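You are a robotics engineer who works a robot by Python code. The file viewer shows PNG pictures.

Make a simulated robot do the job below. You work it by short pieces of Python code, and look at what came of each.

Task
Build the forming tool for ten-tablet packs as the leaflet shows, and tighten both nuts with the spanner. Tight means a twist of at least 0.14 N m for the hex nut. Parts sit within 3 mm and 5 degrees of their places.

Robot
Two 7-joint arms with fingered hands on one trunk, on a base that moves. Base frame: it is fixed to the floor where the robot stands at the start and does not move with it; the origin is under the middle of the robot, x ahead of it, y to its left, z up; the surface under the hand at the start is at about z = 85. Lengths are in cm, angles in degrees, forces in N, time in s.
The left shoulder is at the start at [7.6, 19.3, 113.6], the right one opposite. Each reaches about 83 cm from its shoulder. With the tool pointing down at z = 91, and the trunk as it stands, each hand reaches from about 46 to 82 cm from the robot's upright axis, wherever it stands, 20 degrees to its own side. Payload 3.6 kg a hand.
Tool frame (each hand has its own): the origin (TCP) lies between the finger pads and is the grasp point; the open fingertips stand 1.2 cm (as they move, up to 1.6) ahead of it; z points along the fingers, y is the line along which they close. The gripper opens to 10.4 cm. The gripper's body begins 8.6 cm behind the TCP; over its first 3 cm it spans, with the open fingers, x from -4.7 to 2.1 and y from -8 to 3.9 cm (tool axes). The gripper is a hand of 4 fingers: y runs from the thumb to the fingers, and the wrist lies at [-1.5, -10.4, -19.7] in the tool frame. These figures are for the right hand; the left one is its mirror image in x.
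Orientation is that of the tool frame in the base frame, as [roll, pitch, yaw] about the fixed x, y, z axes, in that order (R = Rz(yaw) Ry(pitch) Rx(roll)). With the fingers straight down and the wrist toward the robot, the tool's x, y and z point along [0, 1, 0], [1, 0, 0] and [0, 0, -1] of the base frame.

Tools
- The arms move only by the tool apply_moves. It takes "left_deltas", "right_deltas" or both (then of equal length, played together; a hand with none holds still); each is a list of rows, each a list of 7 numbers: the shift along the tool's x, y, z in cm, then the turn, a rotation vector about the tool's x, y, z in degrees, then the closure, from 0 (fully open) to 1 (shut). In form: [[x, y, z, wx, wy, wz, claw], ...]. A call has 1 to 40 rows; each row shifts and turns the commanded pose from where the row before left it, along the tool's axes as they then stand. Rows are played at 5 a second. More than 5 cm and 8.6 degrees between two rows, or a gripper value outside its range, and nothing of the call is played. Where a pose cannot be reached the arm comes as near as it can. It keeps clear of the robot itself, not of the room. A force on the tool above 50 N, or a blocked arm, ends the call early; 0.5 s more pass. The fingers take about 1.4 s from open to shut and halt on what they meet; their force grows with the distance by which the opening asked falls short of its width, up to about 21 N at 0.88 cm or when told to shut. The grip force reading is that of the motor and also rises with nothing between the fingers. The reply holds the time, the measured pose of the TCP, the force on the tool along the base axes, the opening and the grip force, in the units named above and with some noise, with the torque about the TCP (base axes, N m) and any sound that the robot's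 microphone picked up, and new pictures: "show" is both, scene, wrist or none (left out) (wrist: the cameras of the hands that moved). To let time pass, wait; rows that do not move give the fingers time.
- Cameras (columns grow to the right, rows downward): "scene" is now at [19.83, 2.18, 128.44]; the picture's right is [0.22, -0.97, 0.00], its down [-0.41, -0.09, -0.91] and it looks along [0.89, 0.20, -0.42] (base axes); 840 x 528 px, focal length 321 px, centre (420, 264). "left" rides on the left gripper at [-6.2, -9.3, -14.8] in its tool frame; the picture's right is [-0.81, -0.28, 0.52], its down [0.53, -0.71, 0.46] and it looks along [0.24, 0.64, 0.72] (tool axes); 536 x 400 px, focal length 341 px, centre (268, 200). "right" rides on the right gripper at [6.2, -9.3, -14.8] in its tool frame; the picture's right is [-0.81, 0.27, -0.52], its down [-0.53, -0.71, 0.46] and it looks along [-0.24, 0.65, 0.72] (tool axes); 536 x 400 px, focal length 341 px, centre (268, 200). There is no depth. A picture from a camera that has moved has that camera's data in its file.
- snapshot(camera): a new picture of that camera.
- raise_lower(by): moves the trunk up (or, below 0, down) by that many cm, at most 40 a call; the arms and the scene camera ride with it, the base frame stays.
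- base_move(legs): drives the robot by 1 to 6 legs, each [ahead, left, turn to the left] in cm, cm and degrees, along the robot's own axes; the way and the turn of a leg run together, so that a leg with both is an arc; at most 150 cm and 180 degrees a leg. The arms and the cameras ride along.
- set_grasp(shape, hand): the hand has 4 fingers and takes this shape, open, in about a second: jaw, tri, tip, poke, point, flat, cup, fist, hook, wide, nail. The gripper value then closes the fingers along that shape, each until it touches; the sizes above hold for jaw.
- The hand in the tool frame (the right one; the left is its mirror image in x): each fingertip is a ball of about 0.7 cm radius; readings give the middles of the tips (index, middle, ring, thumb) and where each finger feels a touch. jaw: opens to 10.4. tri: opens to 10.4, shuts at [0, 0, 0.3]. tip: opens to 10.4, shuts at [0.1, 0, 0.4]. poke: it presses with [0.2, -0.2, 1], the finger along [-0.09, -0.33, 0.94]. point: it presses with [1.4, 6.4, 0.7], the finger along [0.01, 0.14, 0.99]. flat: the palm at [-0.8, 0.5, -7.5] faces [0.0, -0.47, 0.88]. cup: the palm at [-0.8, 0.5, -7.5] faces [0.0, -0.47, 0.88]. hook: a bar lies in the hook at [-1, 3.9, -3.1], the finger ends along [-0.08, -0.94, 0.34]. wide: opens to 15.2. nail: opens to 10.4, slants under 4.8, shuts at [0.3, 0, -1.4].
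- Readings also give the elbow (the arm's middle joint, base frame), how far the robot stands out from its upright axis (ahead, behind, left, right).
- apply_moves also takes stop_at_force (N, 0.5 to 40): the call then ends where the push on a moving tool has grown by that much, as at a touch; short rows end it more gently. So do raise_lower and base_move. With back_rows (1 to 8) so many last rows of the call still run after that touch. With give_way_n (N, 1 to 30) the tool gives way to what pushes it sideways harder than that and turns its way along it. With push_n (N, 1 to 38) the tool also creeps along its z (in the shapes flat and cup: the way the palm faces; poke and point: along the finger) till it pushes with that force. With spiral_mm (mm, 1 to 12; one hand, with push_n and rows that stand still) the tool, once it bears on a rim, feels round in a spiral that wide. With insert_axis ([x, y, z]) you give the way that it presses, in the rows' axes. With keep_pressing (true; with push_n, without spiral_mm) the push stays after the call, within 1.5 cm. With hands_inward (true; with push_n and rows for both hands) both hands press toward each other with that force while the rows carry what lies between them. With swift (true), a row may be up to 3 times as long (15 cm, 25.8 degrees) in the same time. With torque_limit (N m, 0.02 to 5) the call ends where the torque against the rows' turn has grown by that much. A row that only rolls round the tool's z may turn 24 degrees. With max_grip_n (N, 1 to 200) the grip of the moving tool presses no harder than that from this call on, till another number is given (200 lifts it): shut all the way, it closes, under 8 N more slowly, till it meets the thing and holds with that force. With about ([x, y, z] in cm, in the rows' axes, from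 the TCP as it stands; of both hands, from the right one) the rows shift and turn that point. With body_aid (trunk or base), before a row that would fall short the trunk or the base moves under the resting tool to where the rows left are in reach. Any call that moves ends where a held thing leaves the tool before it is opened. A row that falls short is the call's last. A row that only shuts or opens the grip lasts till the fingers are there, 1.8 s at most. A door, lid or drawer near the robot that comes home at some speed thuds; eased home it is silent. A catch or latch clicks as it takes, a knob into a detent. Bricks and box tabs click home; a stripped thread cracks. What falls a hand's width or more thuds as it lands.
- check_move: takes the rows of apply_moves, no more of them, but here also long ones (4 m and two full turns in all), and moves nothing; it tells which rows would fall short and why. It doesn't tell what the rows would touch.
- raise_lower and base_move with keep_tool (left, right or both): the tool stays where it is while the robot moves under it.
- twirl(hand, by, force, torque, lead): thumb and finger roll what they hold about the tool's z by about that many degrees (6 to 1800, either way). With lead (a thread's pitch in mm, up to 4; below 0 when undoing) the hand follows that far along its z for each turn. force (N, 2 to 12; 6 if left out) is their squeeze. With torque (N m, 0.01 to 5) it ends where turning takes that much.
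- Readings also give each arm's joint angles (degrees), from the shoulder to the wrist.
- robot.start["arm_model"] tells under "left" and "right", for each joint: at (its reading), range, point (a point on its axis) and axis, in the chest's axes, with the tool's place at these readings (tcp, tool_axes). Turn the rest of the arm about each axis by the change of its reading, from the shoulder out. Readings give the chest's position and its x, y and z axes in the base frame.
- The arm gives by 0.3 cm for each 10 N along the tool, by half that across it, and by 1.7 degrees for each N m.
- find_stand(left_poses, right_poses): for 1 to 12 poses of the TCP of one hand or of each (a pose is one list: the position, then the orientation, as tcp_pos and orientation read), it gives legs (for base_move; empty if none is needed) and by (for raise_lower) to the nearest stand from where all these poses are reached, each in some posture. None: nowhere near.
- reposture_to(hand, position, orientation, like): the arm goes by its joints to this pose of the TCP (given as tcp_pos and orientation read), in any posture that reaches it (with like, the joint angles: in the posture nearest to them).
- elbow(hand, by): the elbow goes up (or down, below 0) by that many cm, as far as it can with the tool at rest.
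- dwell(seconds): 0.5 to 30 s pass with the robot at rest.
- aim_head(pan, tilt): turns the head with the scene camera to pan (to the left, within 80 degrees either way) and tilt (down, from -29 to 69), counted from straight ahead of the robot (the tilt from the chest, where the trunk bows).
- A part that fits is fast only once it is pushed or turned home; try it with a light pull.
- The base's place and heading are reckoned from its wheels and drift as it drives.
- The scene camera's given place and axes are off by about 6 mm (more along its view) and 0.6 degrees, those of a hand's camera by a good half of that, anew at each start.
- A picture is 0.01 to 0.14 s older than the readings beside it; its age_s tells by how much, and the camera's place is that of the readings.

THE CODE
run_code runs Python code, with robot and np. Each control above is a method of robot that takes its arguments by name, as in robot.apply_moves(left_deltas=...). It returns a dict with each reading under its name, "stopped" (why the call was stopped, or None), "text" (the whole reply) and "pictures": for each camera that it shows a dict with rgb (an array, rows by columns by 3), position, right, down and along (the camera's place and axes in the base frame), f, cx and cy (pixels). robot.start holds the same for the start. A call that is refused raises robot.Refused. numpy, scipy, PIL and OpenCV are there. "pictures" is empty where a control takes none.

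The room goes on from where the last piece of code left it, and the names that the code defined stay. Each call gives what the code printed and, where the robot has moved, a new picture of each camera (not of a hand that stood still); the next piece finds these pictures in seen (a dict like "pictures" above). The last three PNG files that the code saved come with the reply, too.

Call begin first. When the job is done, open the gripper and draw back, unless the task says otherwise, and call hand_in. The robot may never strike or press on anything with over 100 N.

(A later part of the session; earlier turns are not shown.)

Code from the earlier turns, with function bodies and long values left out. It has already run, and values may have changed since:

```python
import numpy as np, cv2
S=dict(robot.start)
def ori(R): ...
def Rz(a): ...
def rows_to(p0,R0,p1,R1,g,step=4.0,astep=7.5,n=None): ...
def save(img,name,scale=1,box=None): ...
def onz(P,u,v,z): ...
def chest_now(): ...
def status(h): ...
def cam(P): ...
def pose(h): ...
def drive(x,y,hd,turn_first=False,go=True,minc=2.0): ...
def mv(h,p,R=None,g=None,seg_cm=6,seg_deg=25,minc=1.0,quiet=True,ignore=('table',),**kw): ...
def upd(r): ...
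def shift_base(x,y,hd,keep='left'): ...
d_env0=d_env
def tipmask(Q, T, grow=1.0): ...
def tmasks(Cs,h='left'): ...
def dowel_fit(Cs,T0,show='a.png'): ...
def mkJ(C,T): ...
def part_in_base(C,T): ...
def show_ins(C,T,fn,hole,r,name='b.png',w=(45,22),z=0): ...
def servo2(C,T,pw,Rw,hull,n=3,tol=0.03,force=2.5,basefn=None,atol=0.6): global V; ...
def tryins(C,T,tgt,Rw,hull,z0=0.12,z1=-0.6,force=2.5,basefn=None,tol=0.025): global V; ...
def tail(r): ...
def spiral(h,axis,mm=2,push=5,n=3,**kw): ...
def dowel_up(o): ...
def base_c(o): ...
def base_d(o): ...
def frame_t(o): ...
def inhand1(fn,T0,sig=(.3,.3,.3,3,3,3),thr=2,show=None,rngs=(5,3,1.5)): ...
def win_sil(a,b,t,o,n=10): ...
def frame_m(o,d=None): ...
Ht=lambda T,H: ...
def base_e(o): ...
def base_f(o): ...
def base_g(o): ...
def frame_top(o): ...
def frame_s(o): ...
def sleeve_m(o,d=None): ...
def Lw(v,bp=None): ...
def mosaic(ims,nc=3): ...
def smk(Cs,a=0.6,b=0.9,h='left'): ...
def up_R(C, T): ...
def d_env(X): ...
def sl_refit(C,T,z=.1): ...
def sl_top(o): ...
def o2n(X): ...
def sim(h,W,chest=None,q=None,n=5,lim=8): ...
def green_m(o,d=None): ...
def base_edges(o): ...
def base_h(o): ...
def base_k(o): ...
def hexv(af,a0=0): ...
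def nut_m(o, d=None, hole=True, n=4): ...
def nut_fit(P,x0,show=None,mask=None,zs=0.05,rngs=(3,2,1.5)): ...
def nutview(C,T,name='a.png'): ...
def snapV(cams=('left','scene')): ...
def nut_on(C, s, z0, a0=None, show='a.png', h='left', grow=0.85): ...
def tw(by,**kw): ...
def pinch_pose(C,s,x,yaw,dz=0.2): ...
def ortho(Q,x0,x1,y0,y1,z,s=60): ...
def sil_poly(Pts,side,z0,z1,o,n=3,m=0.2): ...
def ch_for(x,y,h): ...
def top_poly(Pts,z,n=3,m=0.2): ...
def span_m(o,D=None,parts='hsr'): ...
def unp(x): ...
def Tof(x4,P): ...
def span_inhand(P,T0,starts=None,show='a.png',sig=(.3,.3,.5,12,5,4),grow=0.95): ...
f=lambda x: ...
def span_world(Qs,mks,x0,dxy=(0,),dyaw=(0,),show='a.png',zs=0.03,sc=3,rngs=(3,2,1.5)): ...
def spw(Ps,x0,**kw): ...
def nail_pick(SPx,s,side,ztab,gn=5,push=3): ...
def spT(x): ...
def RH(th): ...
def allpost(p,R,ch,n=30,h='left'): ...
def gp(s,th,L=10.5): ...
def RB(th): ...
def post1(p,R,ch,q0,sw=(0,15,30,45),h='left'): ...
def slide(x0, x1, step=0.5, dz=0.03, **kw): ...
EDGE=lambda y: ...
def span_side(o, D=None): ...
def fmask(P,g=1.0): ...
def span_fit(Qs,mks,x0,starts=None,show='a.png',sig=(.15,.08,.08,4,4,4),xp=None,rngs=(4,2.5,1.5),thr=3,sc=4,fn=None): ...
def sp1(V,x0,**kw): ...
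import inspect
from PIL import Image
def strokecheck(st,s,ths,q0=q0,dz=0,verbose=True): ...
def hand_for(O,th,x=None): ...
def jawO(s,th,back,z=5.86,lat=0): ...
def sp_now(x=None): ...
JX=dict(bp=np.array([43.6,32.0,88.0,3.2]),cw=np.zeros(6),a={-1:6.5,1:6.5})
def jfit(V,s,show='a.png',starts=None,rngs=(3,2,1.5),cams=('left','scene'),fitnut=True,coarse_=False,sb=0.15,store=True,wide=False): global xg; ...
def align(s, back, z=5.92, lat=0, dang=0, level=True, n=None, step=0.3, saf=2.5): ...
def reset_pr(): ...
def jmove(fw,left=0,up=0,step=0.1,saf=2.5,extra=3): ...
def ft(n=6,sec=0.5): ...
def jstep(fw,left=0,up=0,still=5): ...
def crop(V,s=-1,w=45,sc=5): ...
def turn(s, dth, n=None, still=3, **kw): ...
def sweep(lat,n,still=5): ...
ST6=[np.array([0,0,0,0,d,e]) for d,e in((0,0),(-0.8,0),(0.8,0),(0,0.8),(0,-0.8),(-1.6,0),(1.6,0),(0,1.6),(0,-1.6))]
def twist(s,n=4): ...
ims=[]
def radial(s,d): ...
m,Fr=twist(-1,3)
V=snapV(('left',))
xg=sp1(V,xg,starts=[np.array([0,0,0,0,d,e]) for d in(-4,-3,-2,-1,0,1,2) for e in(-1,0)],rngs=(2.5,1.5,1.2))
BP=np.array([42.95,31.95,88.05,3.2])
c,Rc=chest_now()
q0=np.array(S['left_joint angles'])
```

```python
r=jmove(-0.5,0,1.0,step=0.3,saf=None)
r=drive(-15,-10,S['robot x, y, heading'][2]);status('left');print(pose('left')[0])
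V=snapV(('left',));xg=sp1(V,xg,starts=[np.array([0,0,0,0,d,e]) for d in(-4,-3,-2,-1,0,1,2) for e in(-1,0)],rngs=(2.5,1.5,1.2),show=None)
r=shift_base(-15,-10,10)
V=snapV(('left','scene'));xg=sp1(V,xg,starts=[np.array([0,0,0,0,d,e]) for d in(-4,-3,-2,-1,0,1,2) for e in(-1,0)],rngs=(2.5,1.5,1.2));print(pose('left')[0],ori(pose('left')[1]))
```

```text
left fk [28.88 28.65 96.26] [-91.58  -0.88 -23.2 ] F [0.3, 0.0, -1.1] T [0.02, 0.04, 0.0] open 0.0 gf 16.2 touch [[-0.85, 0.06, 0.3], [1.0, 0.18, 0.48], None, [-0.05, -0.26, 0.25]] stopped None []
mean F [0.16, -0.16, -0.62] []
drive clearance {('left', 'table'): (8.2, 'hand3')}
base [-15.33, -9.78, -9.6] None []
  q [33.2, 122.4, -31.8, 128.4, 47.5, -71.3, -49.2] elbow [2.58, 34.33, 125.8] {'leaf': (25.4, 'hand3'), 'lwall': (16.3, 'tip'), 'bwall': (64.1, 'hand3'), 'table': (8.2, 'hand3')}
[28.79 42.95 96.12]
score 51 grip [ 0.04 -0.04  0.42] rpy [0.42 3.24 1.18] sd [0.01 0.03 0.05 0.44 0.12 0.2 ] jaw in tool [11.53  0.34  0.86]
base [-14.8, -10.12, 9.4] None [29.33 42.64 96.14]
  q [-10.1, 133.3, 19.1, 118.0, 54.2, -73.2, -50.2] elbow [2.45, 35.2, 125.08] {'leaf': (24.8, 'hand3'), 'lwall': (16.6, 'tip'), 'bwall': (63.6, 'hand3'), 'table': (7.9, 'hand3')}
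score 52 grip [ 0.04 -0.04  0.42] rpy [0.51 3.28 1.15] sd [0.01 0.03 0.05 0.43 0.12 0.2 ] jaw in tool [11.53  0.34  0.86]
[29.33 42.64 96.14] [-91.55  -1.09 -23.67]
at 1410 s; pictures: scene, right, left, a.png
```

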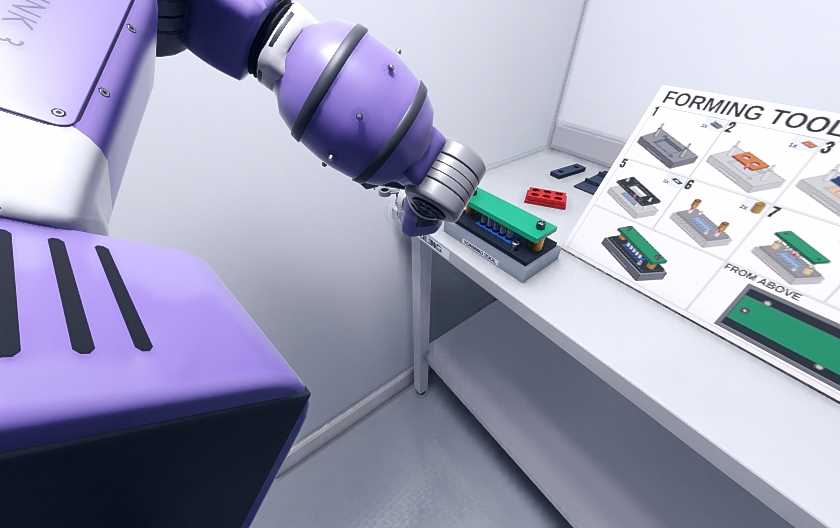

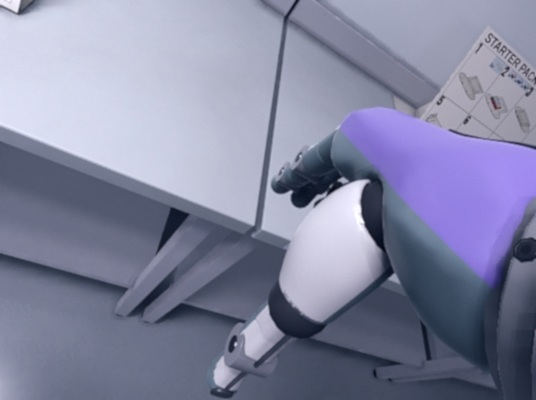

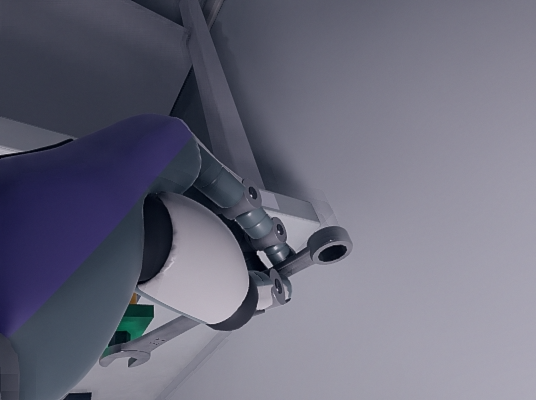

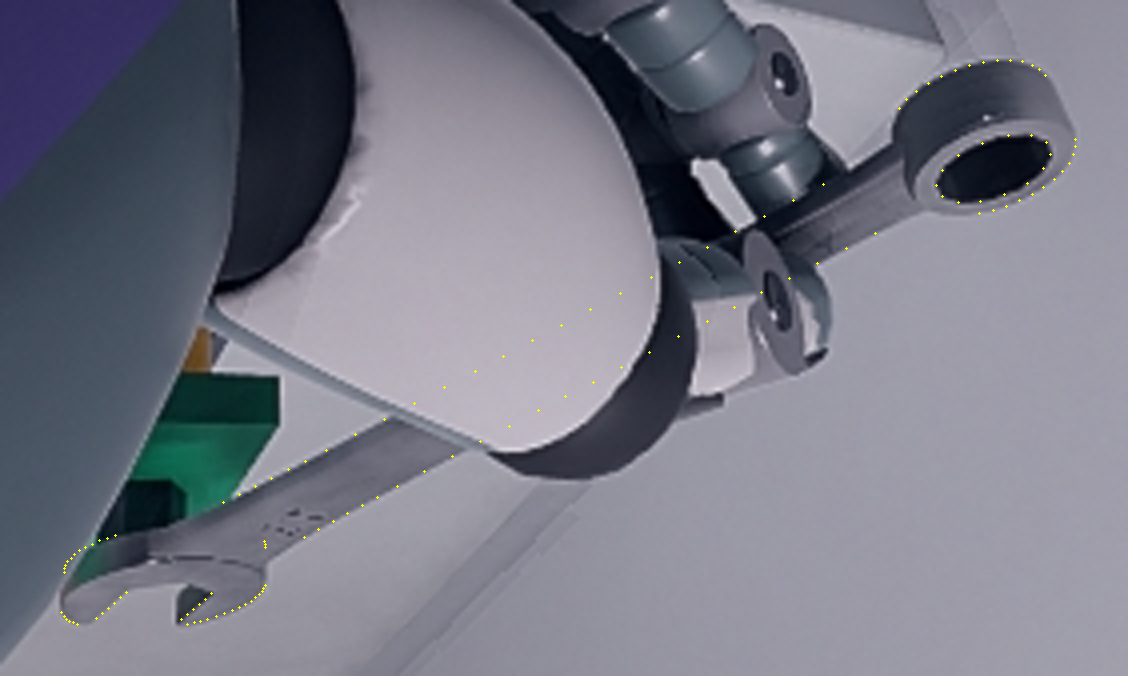

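```python
p1,R1=hand_for(jawO(1,144,3.6,6.4),144)
r=mv('left',p1,R1,step=0.8,astep=3,stop_at_force=4,quiet=False);status('left')
V=snapV(('left','scene'))
Image.fromarray(V['scene']['rgb'][140:300,400:580]).resize((1080,960),Image.LANCZOS).save('c.png')
JX['a'][-1]=-37.5;JX['a'][1]=6.5;reset_pr()
x=jfit(V,1,starts=ST6,rngs=(6,4,2.5,1.5),sb=0.5,wide=True,fitnut=False,show='b.png')
x=jfit(V,1,starts=ST6,sb=0.3,fitnut=False)
```

```text
left fk [29.44 46.99 94.16] [-90.71  -3.48 -37.12] F [-0.8, 0.5, -0.1] T [0.03, 0.0, -0.01] open 0.0 gf 16.1 touch [[-0.87, 0.0, 0.19], [1.03, 0.25, 0.33], None, [-0.05, -0.29, 0.36]] stopped None []
  q [-2.1, 120.3, 7.2, 119.0, 35.9, -59.4, -59.2] elbow [-3.44, 38.82, 122.25] {'leaf': (27.7, 'hand3'), 'lwall': (12.1, 'tip'), 'bwall': (63.3, 'tip'), 'table': (7.2, 'hand3')}
score 292 bp [43.47 31.57 87.97  2.58] cw [-0.07  0.02  0.05 -0.06 -0.06 -0.33] 
 xg [ 0.03 -0.05  0.41  0.16  3.3   1.11] nut a 6.5 (sd 0.0) 
 spanner rpy [ -0.62  -0.16 -36.05] theta 144.0 | nut ahead 4.28 left -0.06, jaw top z 6.54, nut-jaw angle -0.7
score 299 bp [43.48 31.57 87.97  2.43] cw [-0.05  0.04  0.04 -0.04 -0.05 -0.41] 
 xg [ 0.03 -0.06  0.4   0.12  3.3   1.2 ] nut a 6.5 (sd 0.0) 
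 spanner rpy [ -0.67  -0.16 -35.96] theta 144.0 | nut ahead 4.31 left -0.07, jaw top z 6.55, nut-jaw angle -0.9
at 1412 s; pictures: scene, left, c.png, b.png, a.png
```

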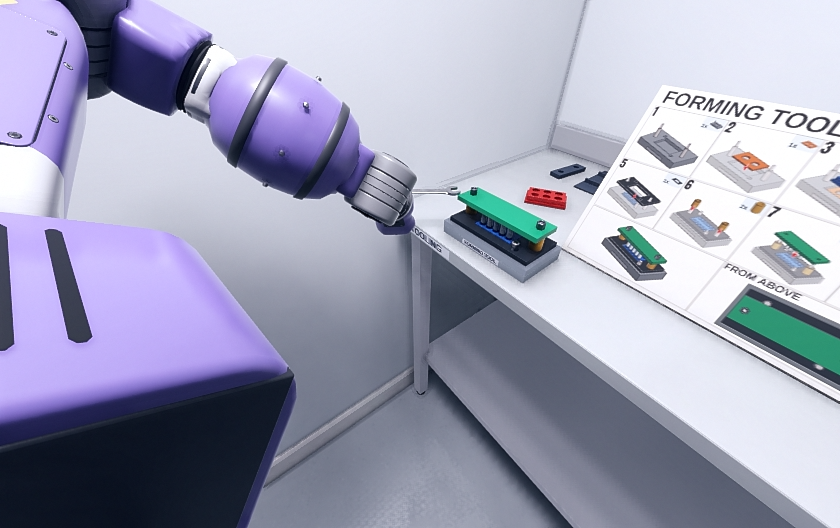

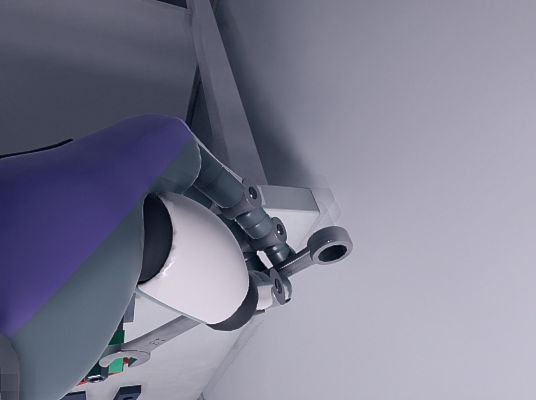

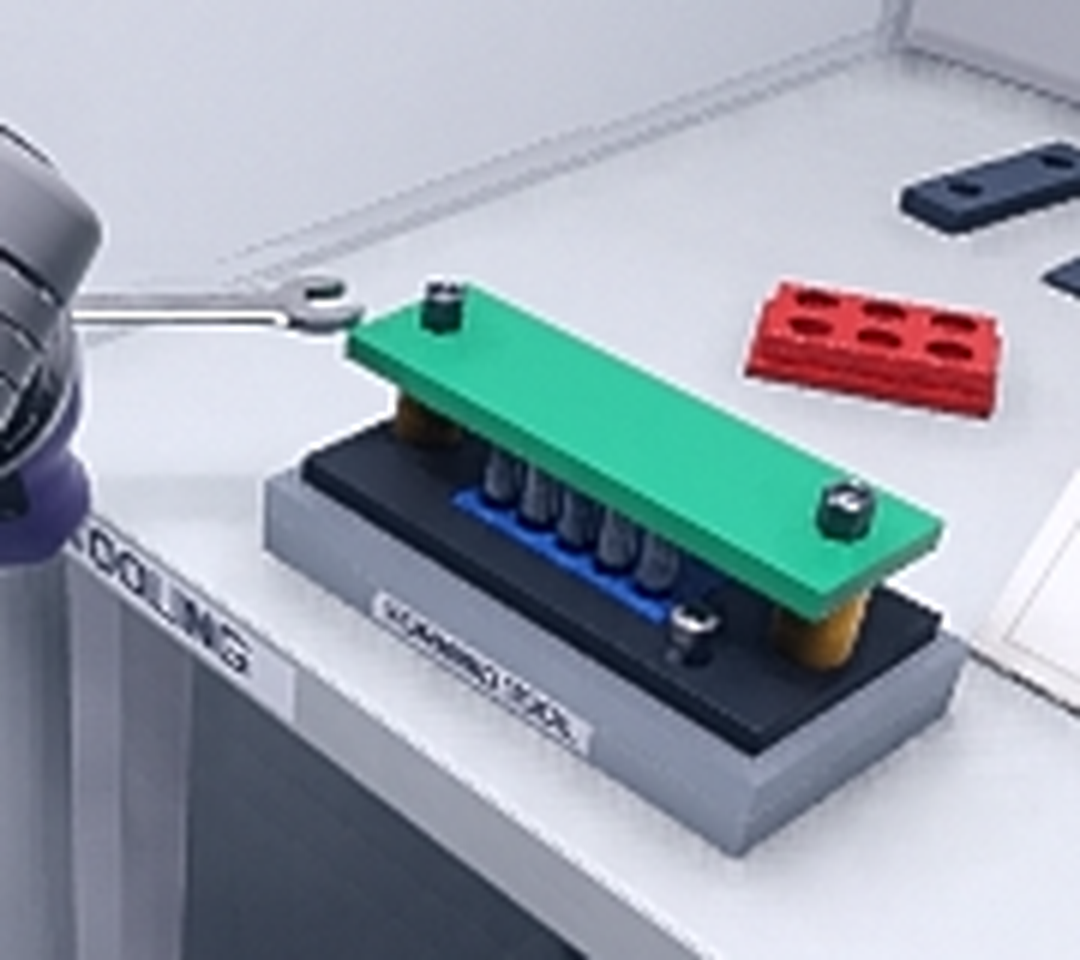

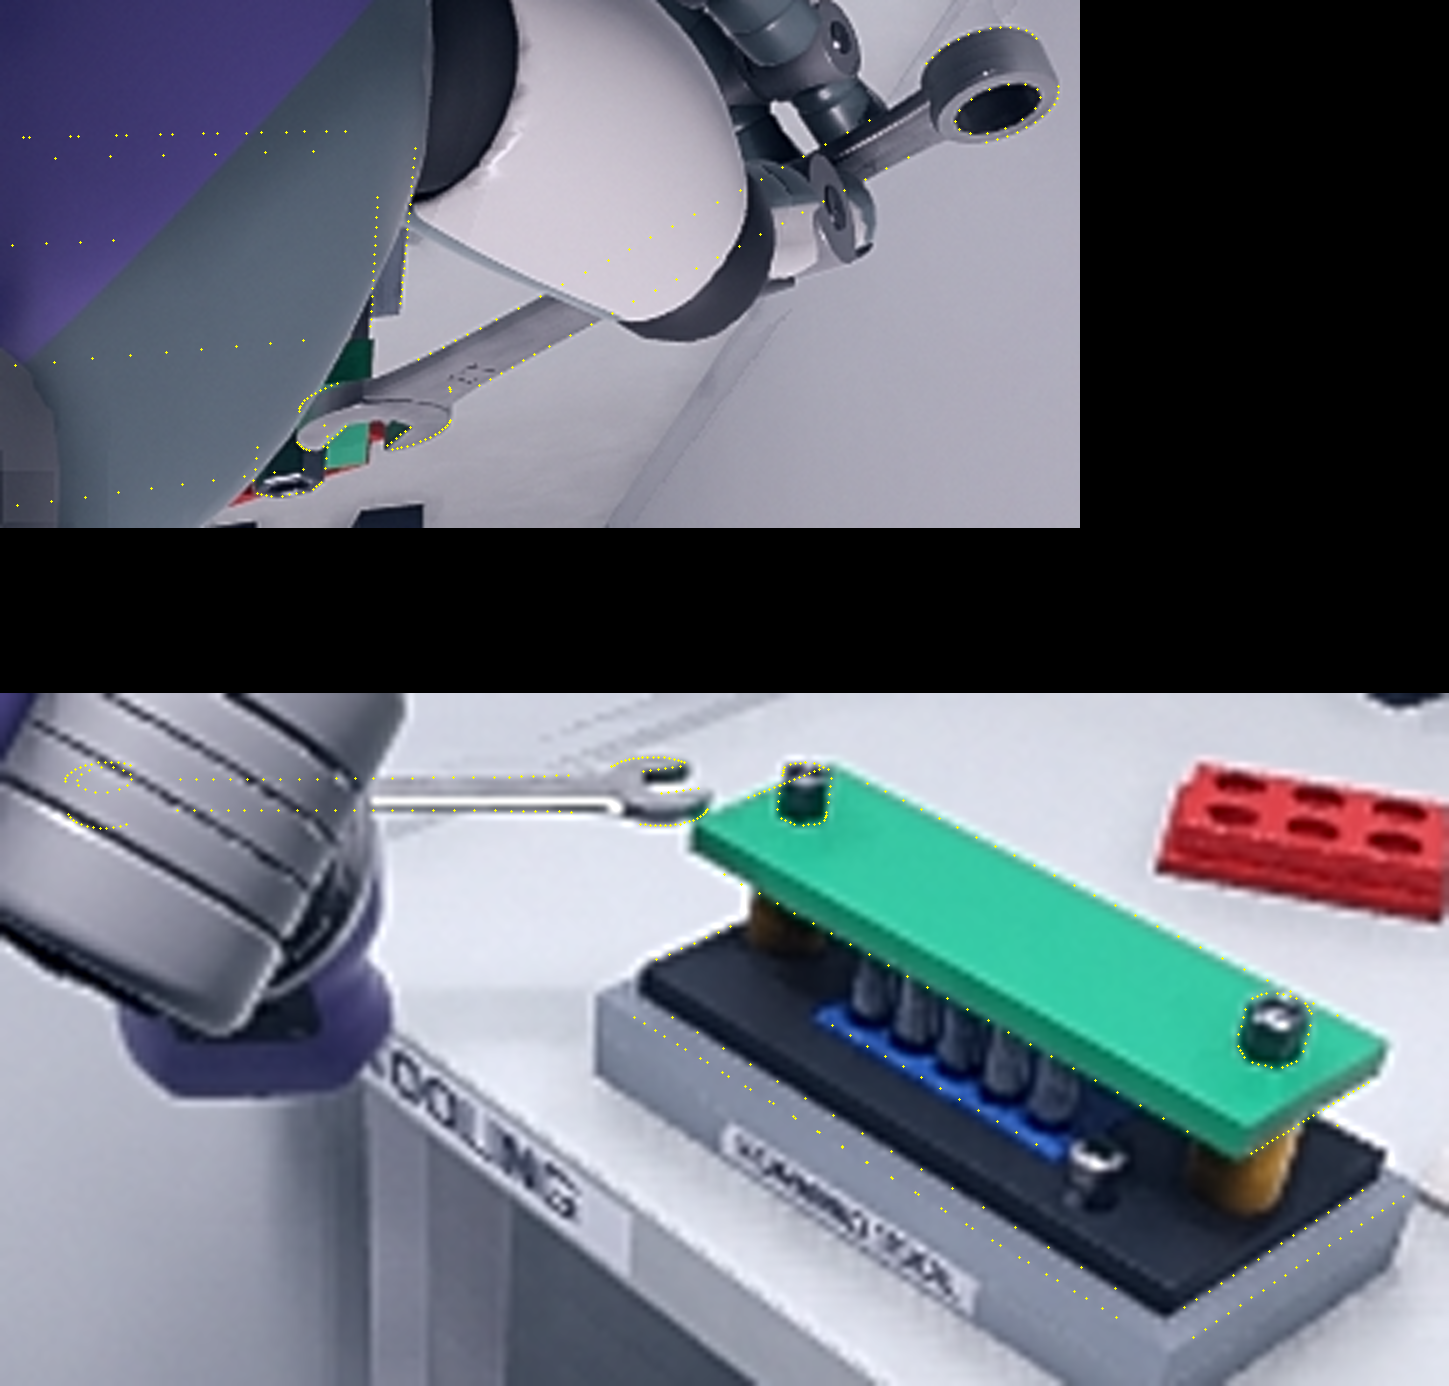

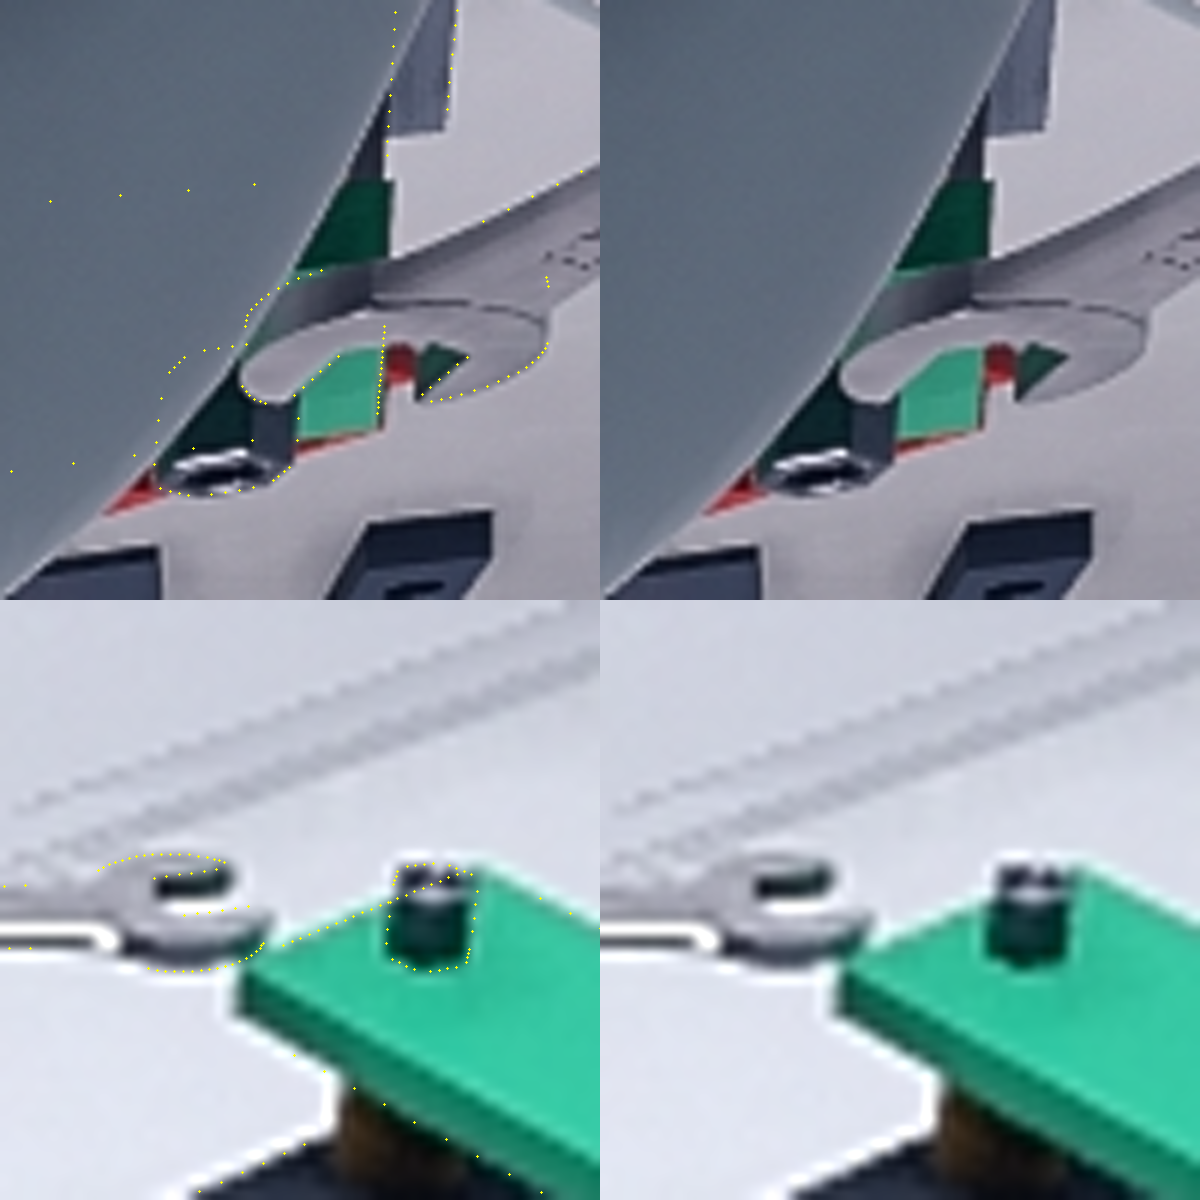

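```python
BP=np.array([43.48,31.57,87.97,2.5]);BPn=BP.copy()
def reset_pr(): JX['cw']=np.array([-0.06,0.03,0.05,-0.05,-0.05,-0.35]);JX['bp']=BP.copy();xg[:3]=[0.03,-0.04,0.42]
r=align(1,1.75,z=5.8,level=False)
V=snapV(('left','scene'));reset_pr();x=jfit(V,1,starts=ST6,rngs=(2.5,1.5,1.2))
```

```text
left fk [31.91 46.18 93.41] [-90.6   -3.25 -38.08] F [0.7, -0.4, -1.2] T [0.04, 0.04, 0.04] open 0.0 gf 16.0 touch [[-0.88, -0.03, 0.27], [1.01, 0.2, 0.36], None, [-0.12, -0.3, 0.33]] stopped None []
score 267 bp [43.37 31.62 88.01  2.49] cw [-0.14  0.1   0.07 -0.03 -0.1  -0.31] 
 xg [ 0.04 -0.05  0.42  0.43  3.27  1.1 ] nut a 10.0 (sd 2.5) 
 spanner rpy [ -0.23   0.03 -37.02] theta 143.0 | nut ahead 1.62 left 0.07, jaw top z 5.70, nut-jaw angle 3.7
at 1415 s; pictures: scene, left, a.png
```

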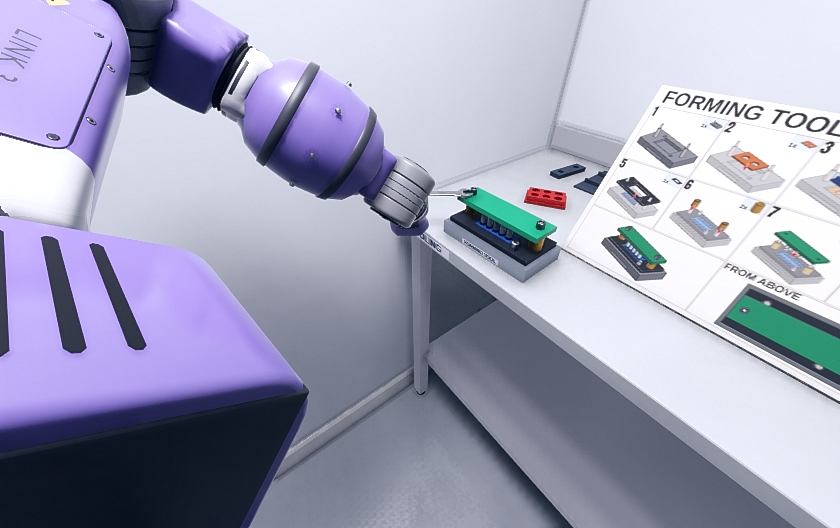

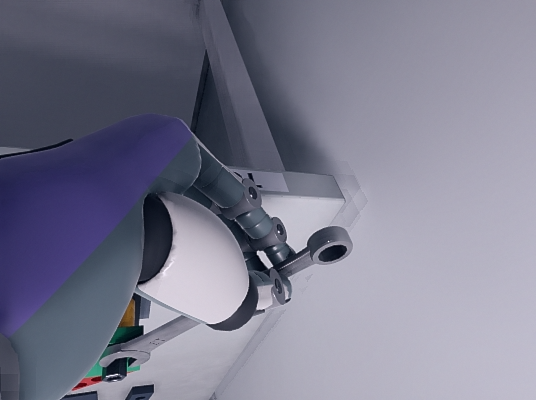

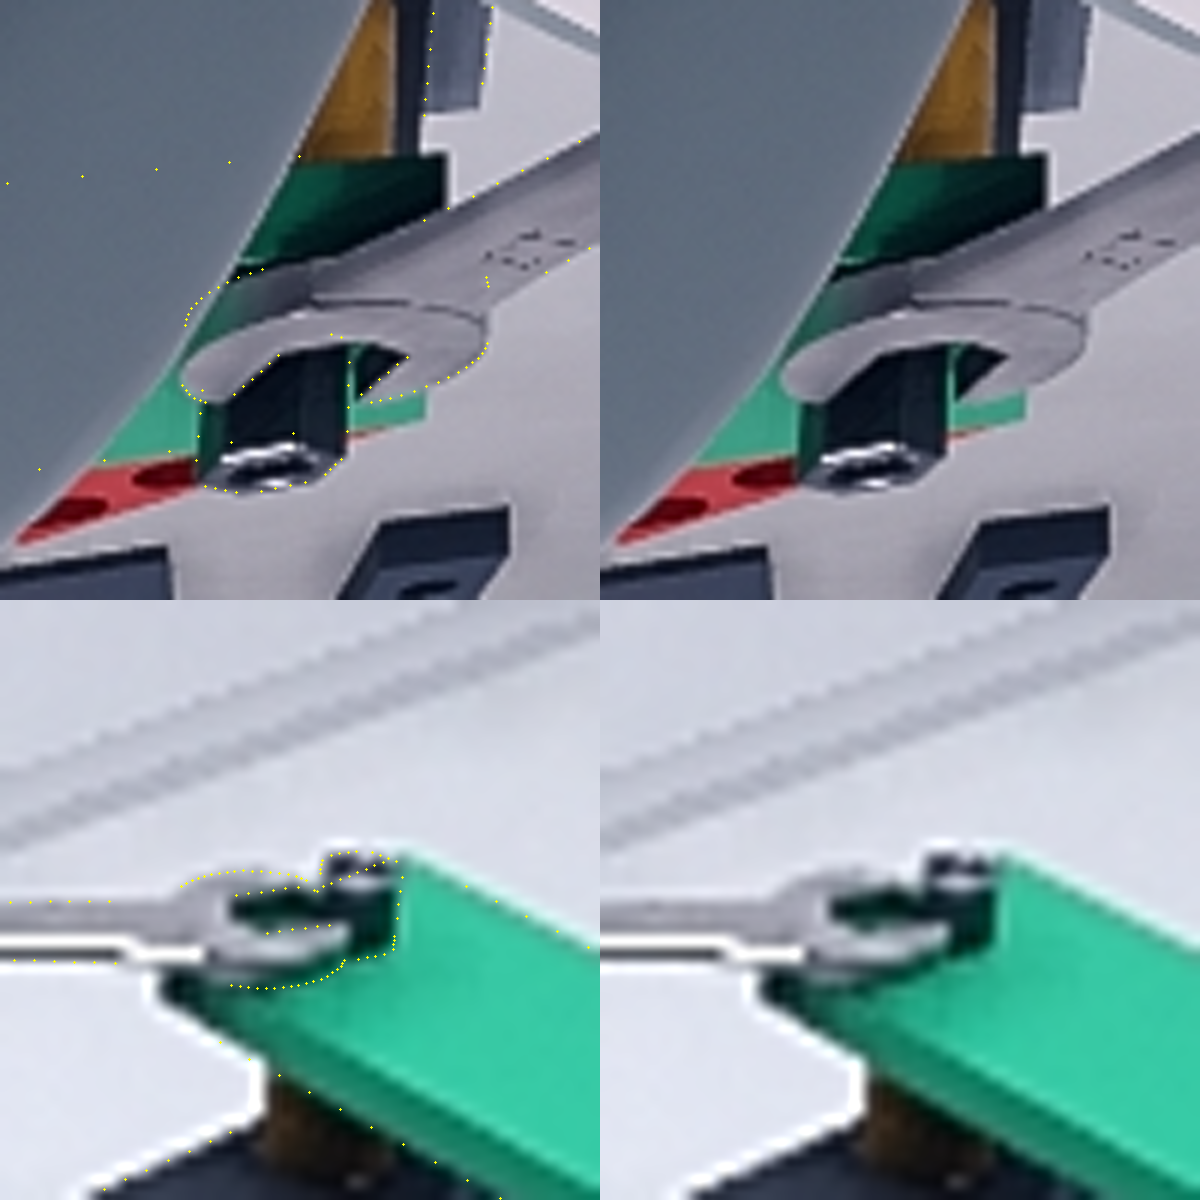

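```python
Fr=turn(1,2.0,still=2)
V=snapV(('left','scene'));reset_pr();JX['a'][1]=8.5;x=jfit(V,1,starts=ST6,rngs=(2.5,1.5,1.2),show=None)
ims=[]
for i in range(6):
    Fj=jstep(0.12,JX['dn'][1] if i==0 else 0);V=snapV(('left',));ims.append(crop(V,sc=4))
    if np.linalg.norm(Fj[:2])>2.5:break
save(mosaic(ims,3),'b.png')
V=snapV(('left','scene'));reset_pr();JX['a'][1]=8.5;x=jfit(V,1,starts=ST6+[np.array([0,0,0,0,-d,0]) for d in(2.5,3.5,4.5,5.5)],rngs=(2.5,1.5,1.2))
```

```text
hand yaw -36.2 r 13.10 F(rad,tan,z) [0.09 0.03 0.16] T [-0.01, 0.05, -0.01] twist 0.004  
score 259 bp [43.36 31.66 87.97  2.53] cw [-0.17  0.12  0.05 -0.07 -0.12 -0.31] 
 xg [ 0.04 -0.04  0.43  0.56  3.25  1.08] nut a 9.9 (sd 2.5) 
 spanner rpy [ -0.17   0.1  -35.18] theta 144.8 | nut ahead 1.55 left 0.04, jaw top z 5.74, nut-jaw angle 1.8
moved [ 0.05  0.04 -0.05] F jaw axes [-0.18  0.17  0.04] T [0.01, 0.01, 0.02]  
moved [ 0.17  0.   -0.05] F jaw axes [-0.1  -0.01  0.34] T [0.01, 0.01, -0.01]  
moved [ 0.29  0.08 -0.05] F jaw axes [-0.04 -0.35  0.08] T [0.04, 0.05, -0.01]  
moved [ 0.38  0.05 -0.03] F jaw axes [-0.03 -0.24  0.35] T [0.01, 0.01, -0.03]  
moved [0.44 0.06 0.04] F jaw axes [-0.01 -0.04  0.16] T [0.02, 0.02, -0.02]  
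moved [0.64 0.07 0.01] F jaw axes [-0.03 -0.17  0.01] T [0.03, 0.01, -0.03]  
score 251 bp [43.33 31.66 88.01  2.55] cw [-0.19  0.13  0.08 -0.03 -0.13 -0.31] 
 xg [ 0.04 -0.03  0.44  0.4   3.02  0.8 ] nut a 9.9 (sd 3.0) 
 spanner rpy [ -0.28  -0.11 -35.45] theta 144.5 | nut ahead 0.89 left 0.01, jaw top z 5.74, nut-jaw angle 2.2
at 1424 s; pictures: scene, left, b.png, a.png
```

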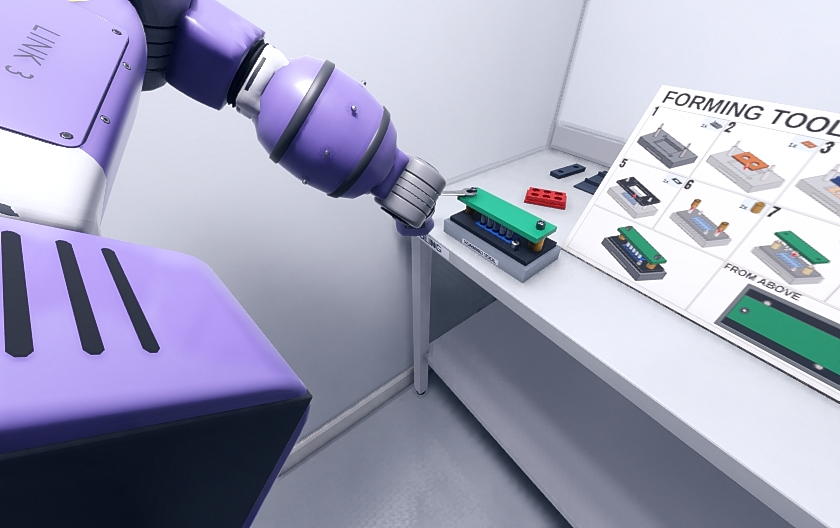

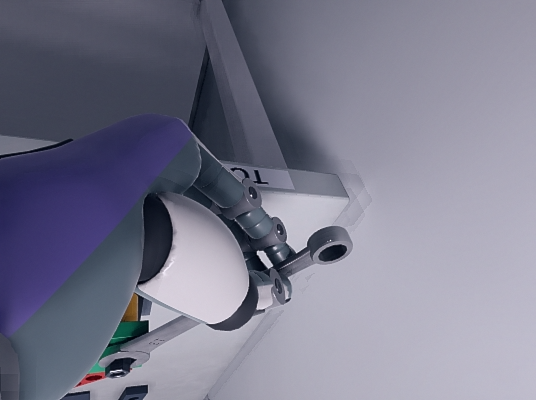

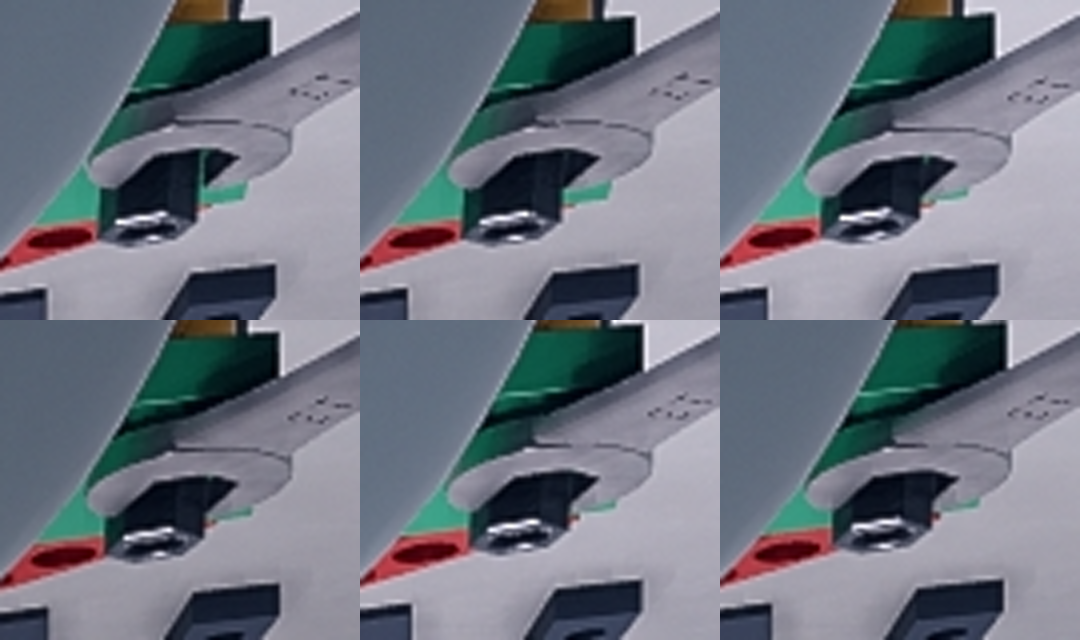

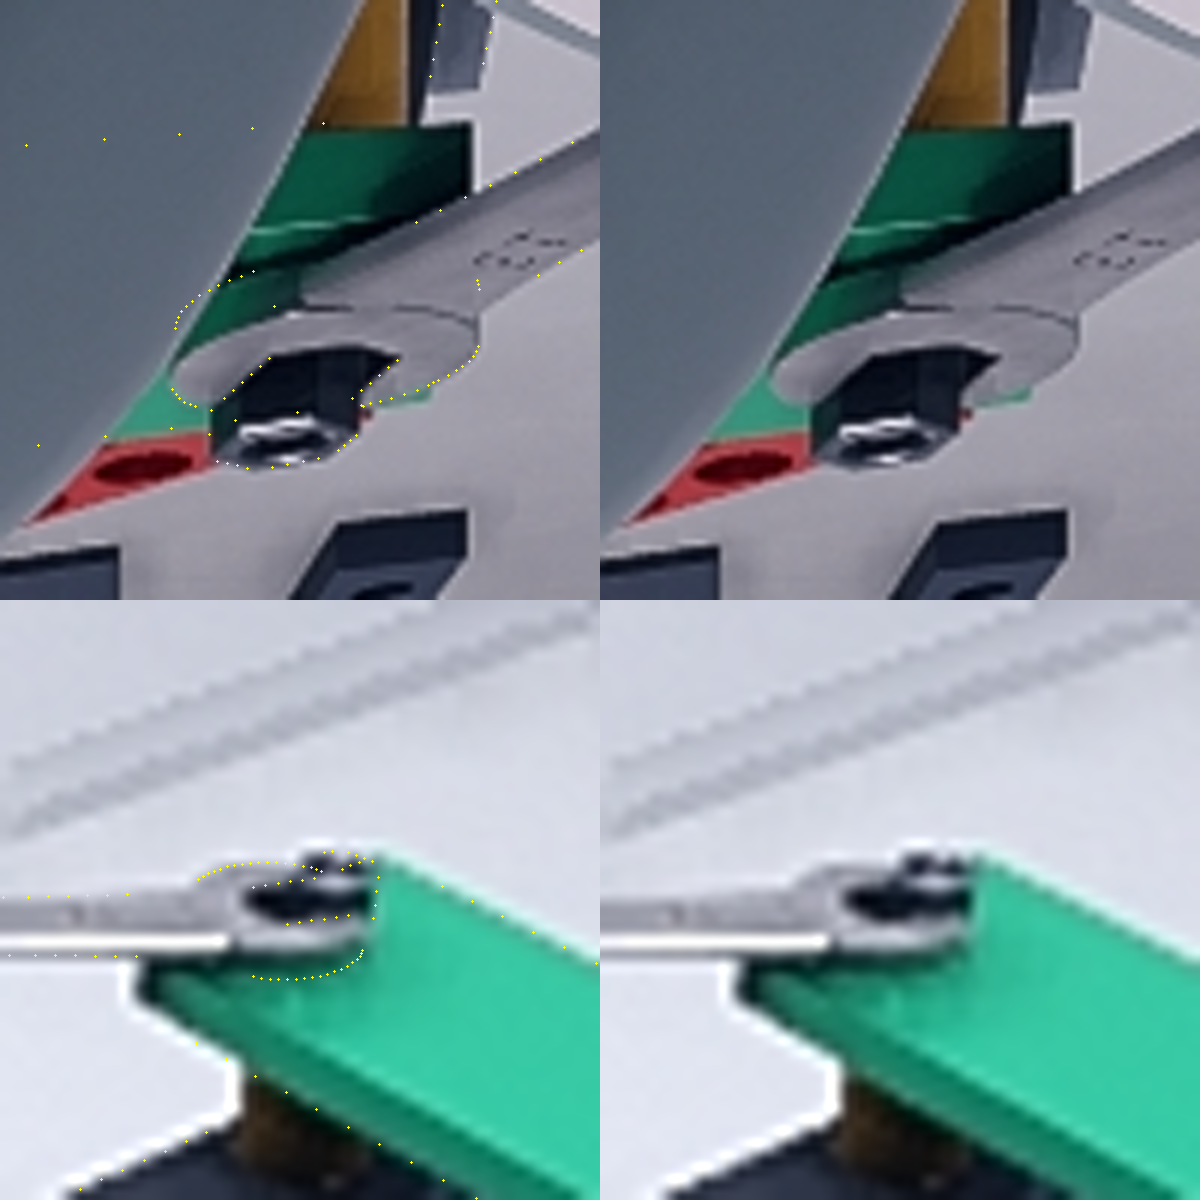

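```python
ims=[]
for i in range(9):
    Fj=jstep(0.12 if i<5 else 0.07);V=snapV(('left',));ims.append(crop(V,sc=4))
    if np.linalg.norm(Fj[:2])>1.5:break
save(mosaic(ims,3),'b.png')
V=snapV(('left','scene'));reset_pr();JX['a'][1]=8.5;x=jfit(V,1,starts=ST6+[np.array([0,0,0,0,-d,0]) for d in(2.5,3.5,4.5,5.5)],rngs=(2.5,1.5,1.2))
p,R=pose('left');N=Lw([0,7.6,0],JX['bp']);N[2]=p[2]
rows=[];pp,RR=p,R
for i in range(15):
    D=Rz(-3);p2=N+D@(pp-N);R2=D@RR;rows+=rows_to(pp,RR,p2,R2,1.0,4,7.5);pp,RR=p2,R2
print(robot.check_move(left_deltas=rows)['text'])
q=sim('left',[(N+Rz(-a)@(p-N),Rz(-a)@R) for a in(15,30,36,42,48)],lim=8)
```

```text
moved [ 0.05 -0.02 -0.05] F jaw axes [-0.29 -0.08  0.04] T [0.01, 0.01, 0.0]  
moved [ 0.24 -0.   -0.05] F jaw axes [-0.03 -0.05  0.27] T [0.0, 0.02, 0.01]  
moved [ 0.29 -0.02 -0.1 ] F jaw axes [-0.31 -0.14 -0.01] T [0.04, 0.01, 0.01]  
moved [ 0.44 -0.06 -0.07] F jaw axes [-0.51 -0.1   0.08] T [-0.01, 0.04, 0.02]  
moved [ 0.52 -0.08 -0.09] F jaw axes [-0.41  0.07 -0.05] T [0.01, 0.03, -0.01]  
moved [ 0.6  -0.07 -0.02] F jaw axes [-0.23  0.6   0.15] T [0.03, 0.08, 0.01]  
moved [ 0.66 -0.01 -0.09] F jaw axes [-0.32  0.07  0.12] T [0.01, 0.01, 0.04]  
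moved [ 0.66 -0.01 -0.1 ] F jaw axes [-0.13  0.03 -0.11] T [0.02, 0.04, 0.0]  
moved [ 0.74 -0.02 -0.06] F jaw axes [-1.16  0.33 -0.14] T [0.05, 0.0, -0.02]  
score 241 bp [43.33 31.67 88.    2.48] cw [-0.2   0.13  0.08 -0.03 -0.1  -0.28] 
 xg [ 0.02 -0.02  0.45  0.79  2.68  0.61] nut a 9.0 (sd 3.4) 
 spanner rpy [  0.08  -0.46 -35.59] theta 144.4 | nut ahead 0.18 left 0.05, jaw top z 5.75, nut-jaw angle 1.2
every row is in reach
left fingertips at the last pose, as now bent (base frame): [[40.6, 51.4, 92.9], [41.0, 49.6, 92.8], [34.3, 47.0, 94.0], [40.6, 50.6, 94.2]]
[35.  47.8 93.4] [ -6. 121.   8. 109.  31. -42. -67.] err 0.0 jm 26 {'table': (4.3, 'hand3')}
[37.5 49.6 93.4] [ -5. 119.   3.  99.  28. -19. -77.] err 0.0 jm 28 {'lwall': (7.4, 'hand4'), 'table': (3.6, 'hand3')}
[38.6 50.1 93.4] [ -6. 119.   3.  94.  27. -10. -80.] err 0.0 jm 28 {'lwall': (5.1, 'hand4'), 'table': (3.3, 'hand3')}
[39.8 50.5 93.4] [ -9. 120.   4.  88.  26.   0. -81.] err 0.0 jm 27 {'lwall': (3.0, 'hand4'), 'table': (3.0, 'hand3')}
[40.9 50.8 93.4] [-14. 121.   6.  81.  24.  10. -83.] err 0.0 jm 26 {'lwall': (1.0, 'hand4'), 'table': (2.8, 'hand3')}
at 1435 s; pictures: scene, left, b.png, a.png
```

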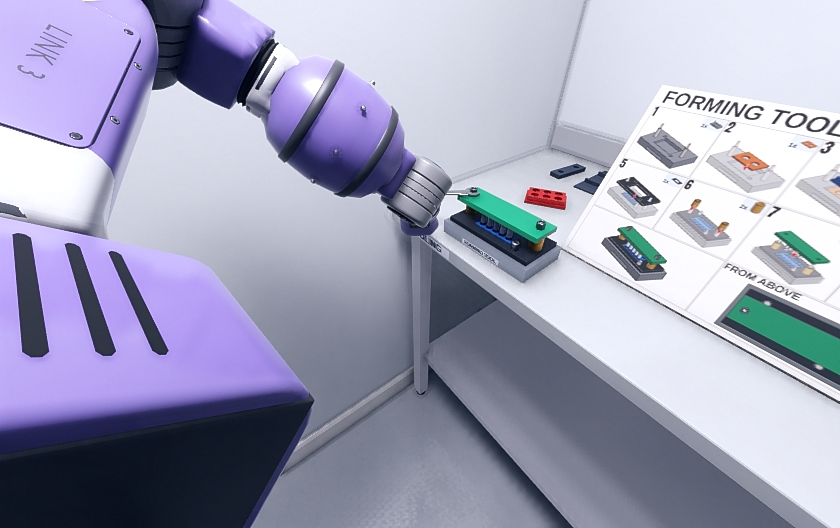

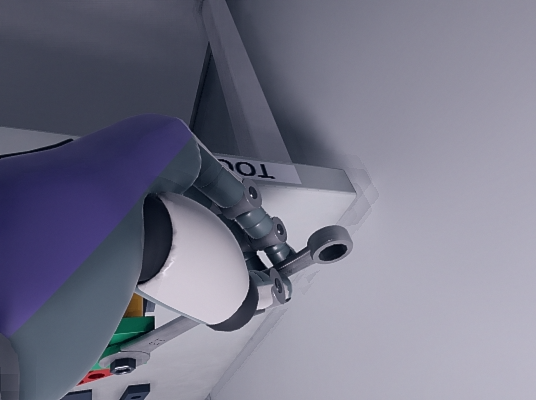

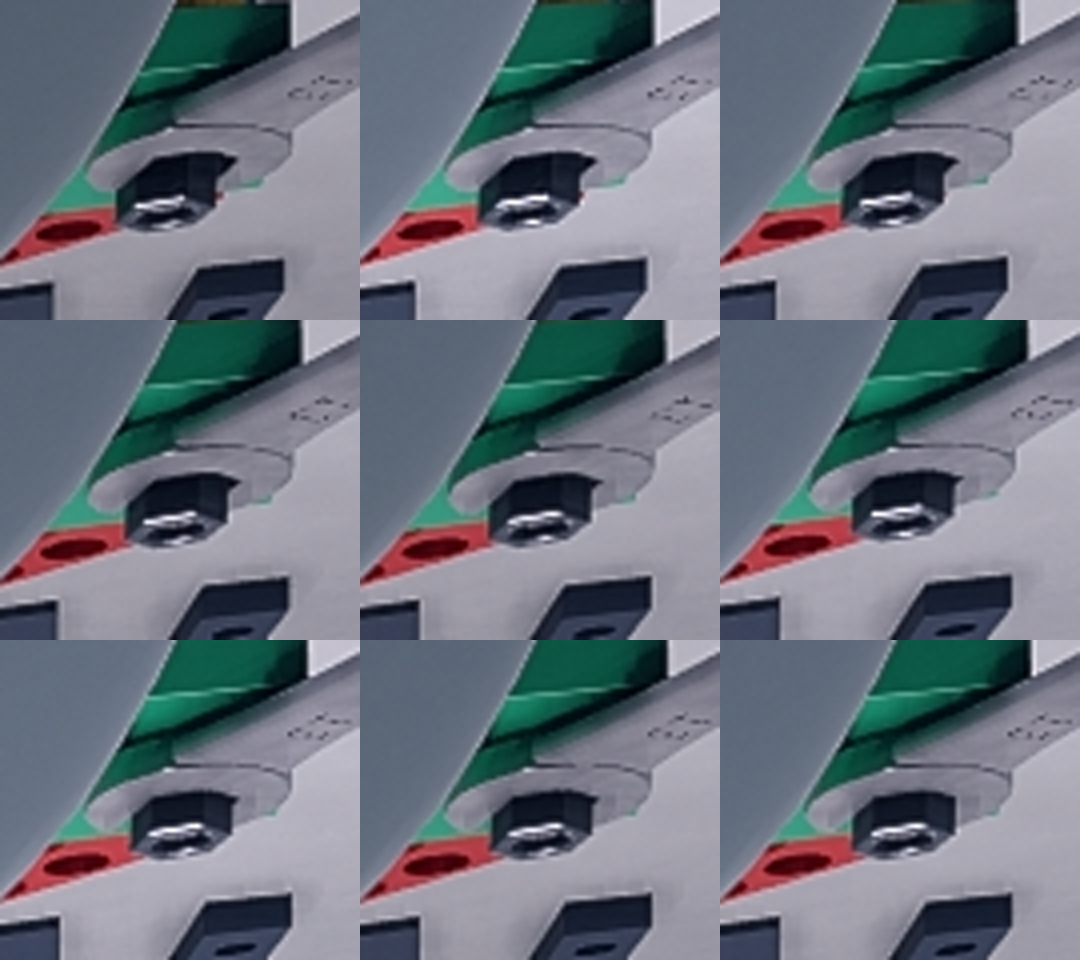

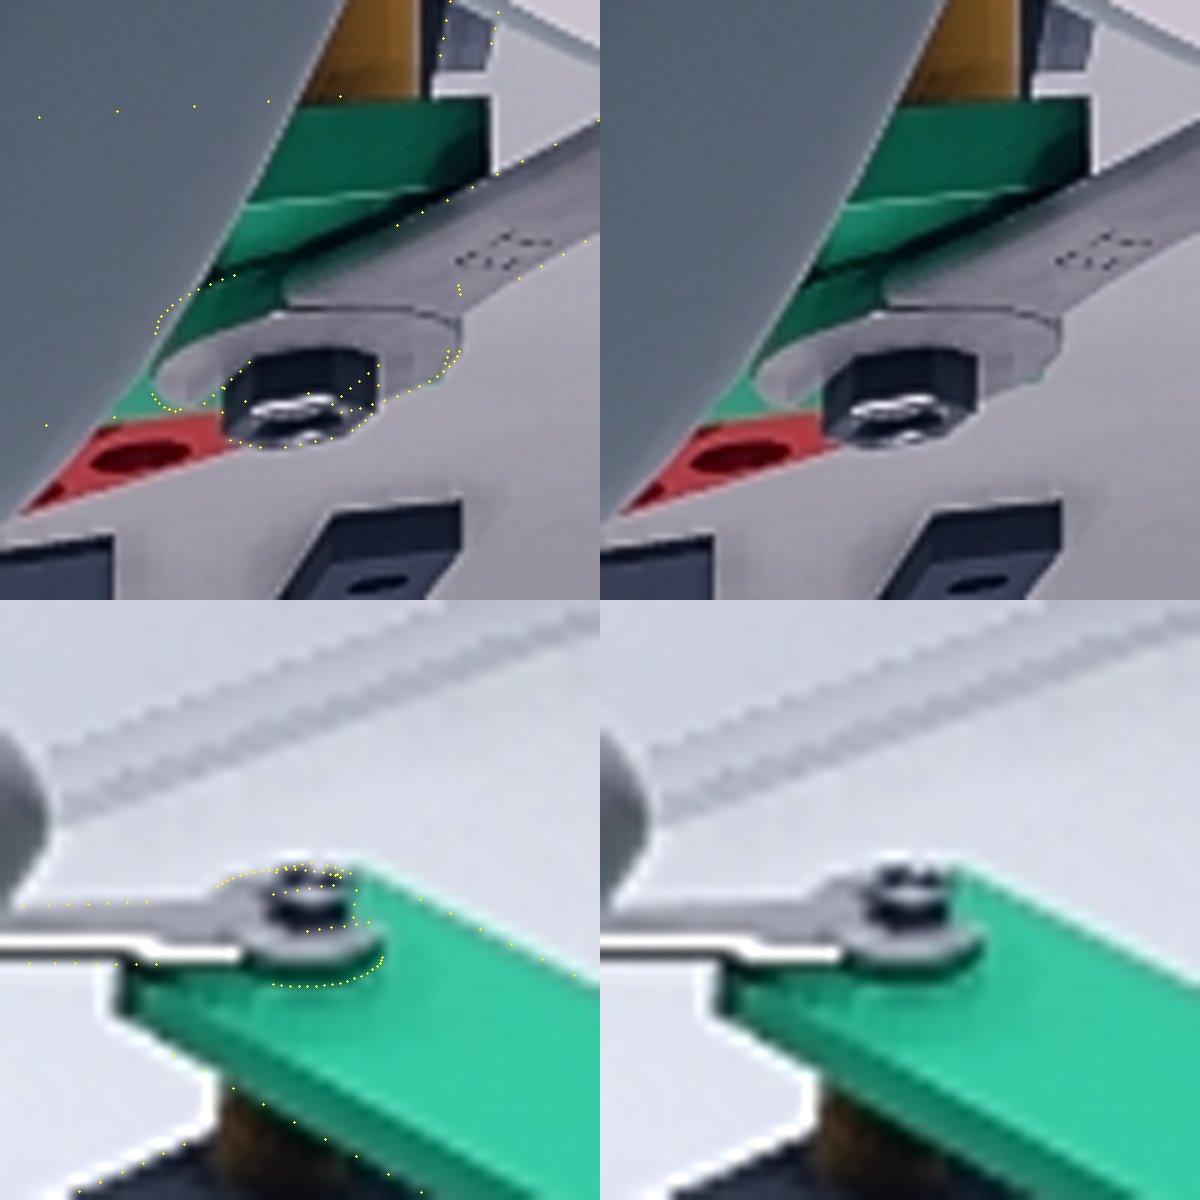

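```python
Q=cam(V['left']);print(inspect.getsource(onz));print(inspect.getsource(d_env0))
print([onz(Q,u,84.95) for u in [(356,193),(330,230),(270,310),(213,395)]])
ims=[]
m,Fr=twist(1)
for i in range(6):
    if Fr[0]<0.8: radial(1,0.05)
    if Fr[0]>4.5: radial(1,-0.05)
    Fr=turn(1,-3 if i<3 else -4,still=2);m,Fr=twist(1,5);V=snapV(('left',));ims.append(crop(V,sc=4))
    if m>0.238 or abs(Fr[0])>7:break
save(mosaic(ims,3),'b.png');print(S['left_fingertips'],S['left_touch']);status('left')
V=snapV(('left','scene'));reset_pr();JX['a'][1]=ori(pose('left')[1])[2]+48;x=jfit(V,1,starts=ST6,rngs=(2.5,1.5,1.2))
```

```text
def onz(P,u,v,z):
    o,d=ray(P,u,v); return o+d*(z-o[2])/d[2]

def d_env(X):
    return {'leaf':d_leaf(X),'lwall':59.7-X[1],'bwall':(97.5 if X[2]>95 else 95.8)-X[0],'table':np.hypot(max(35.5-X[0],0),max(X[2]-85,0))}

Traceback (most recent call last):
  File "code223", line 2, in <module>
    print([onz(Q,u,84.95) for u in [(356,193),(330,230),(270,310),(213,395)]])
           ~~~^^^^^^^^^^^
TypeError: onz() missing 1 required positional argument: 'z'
at 1435 s; pictures: none, as the robot has not moved
```

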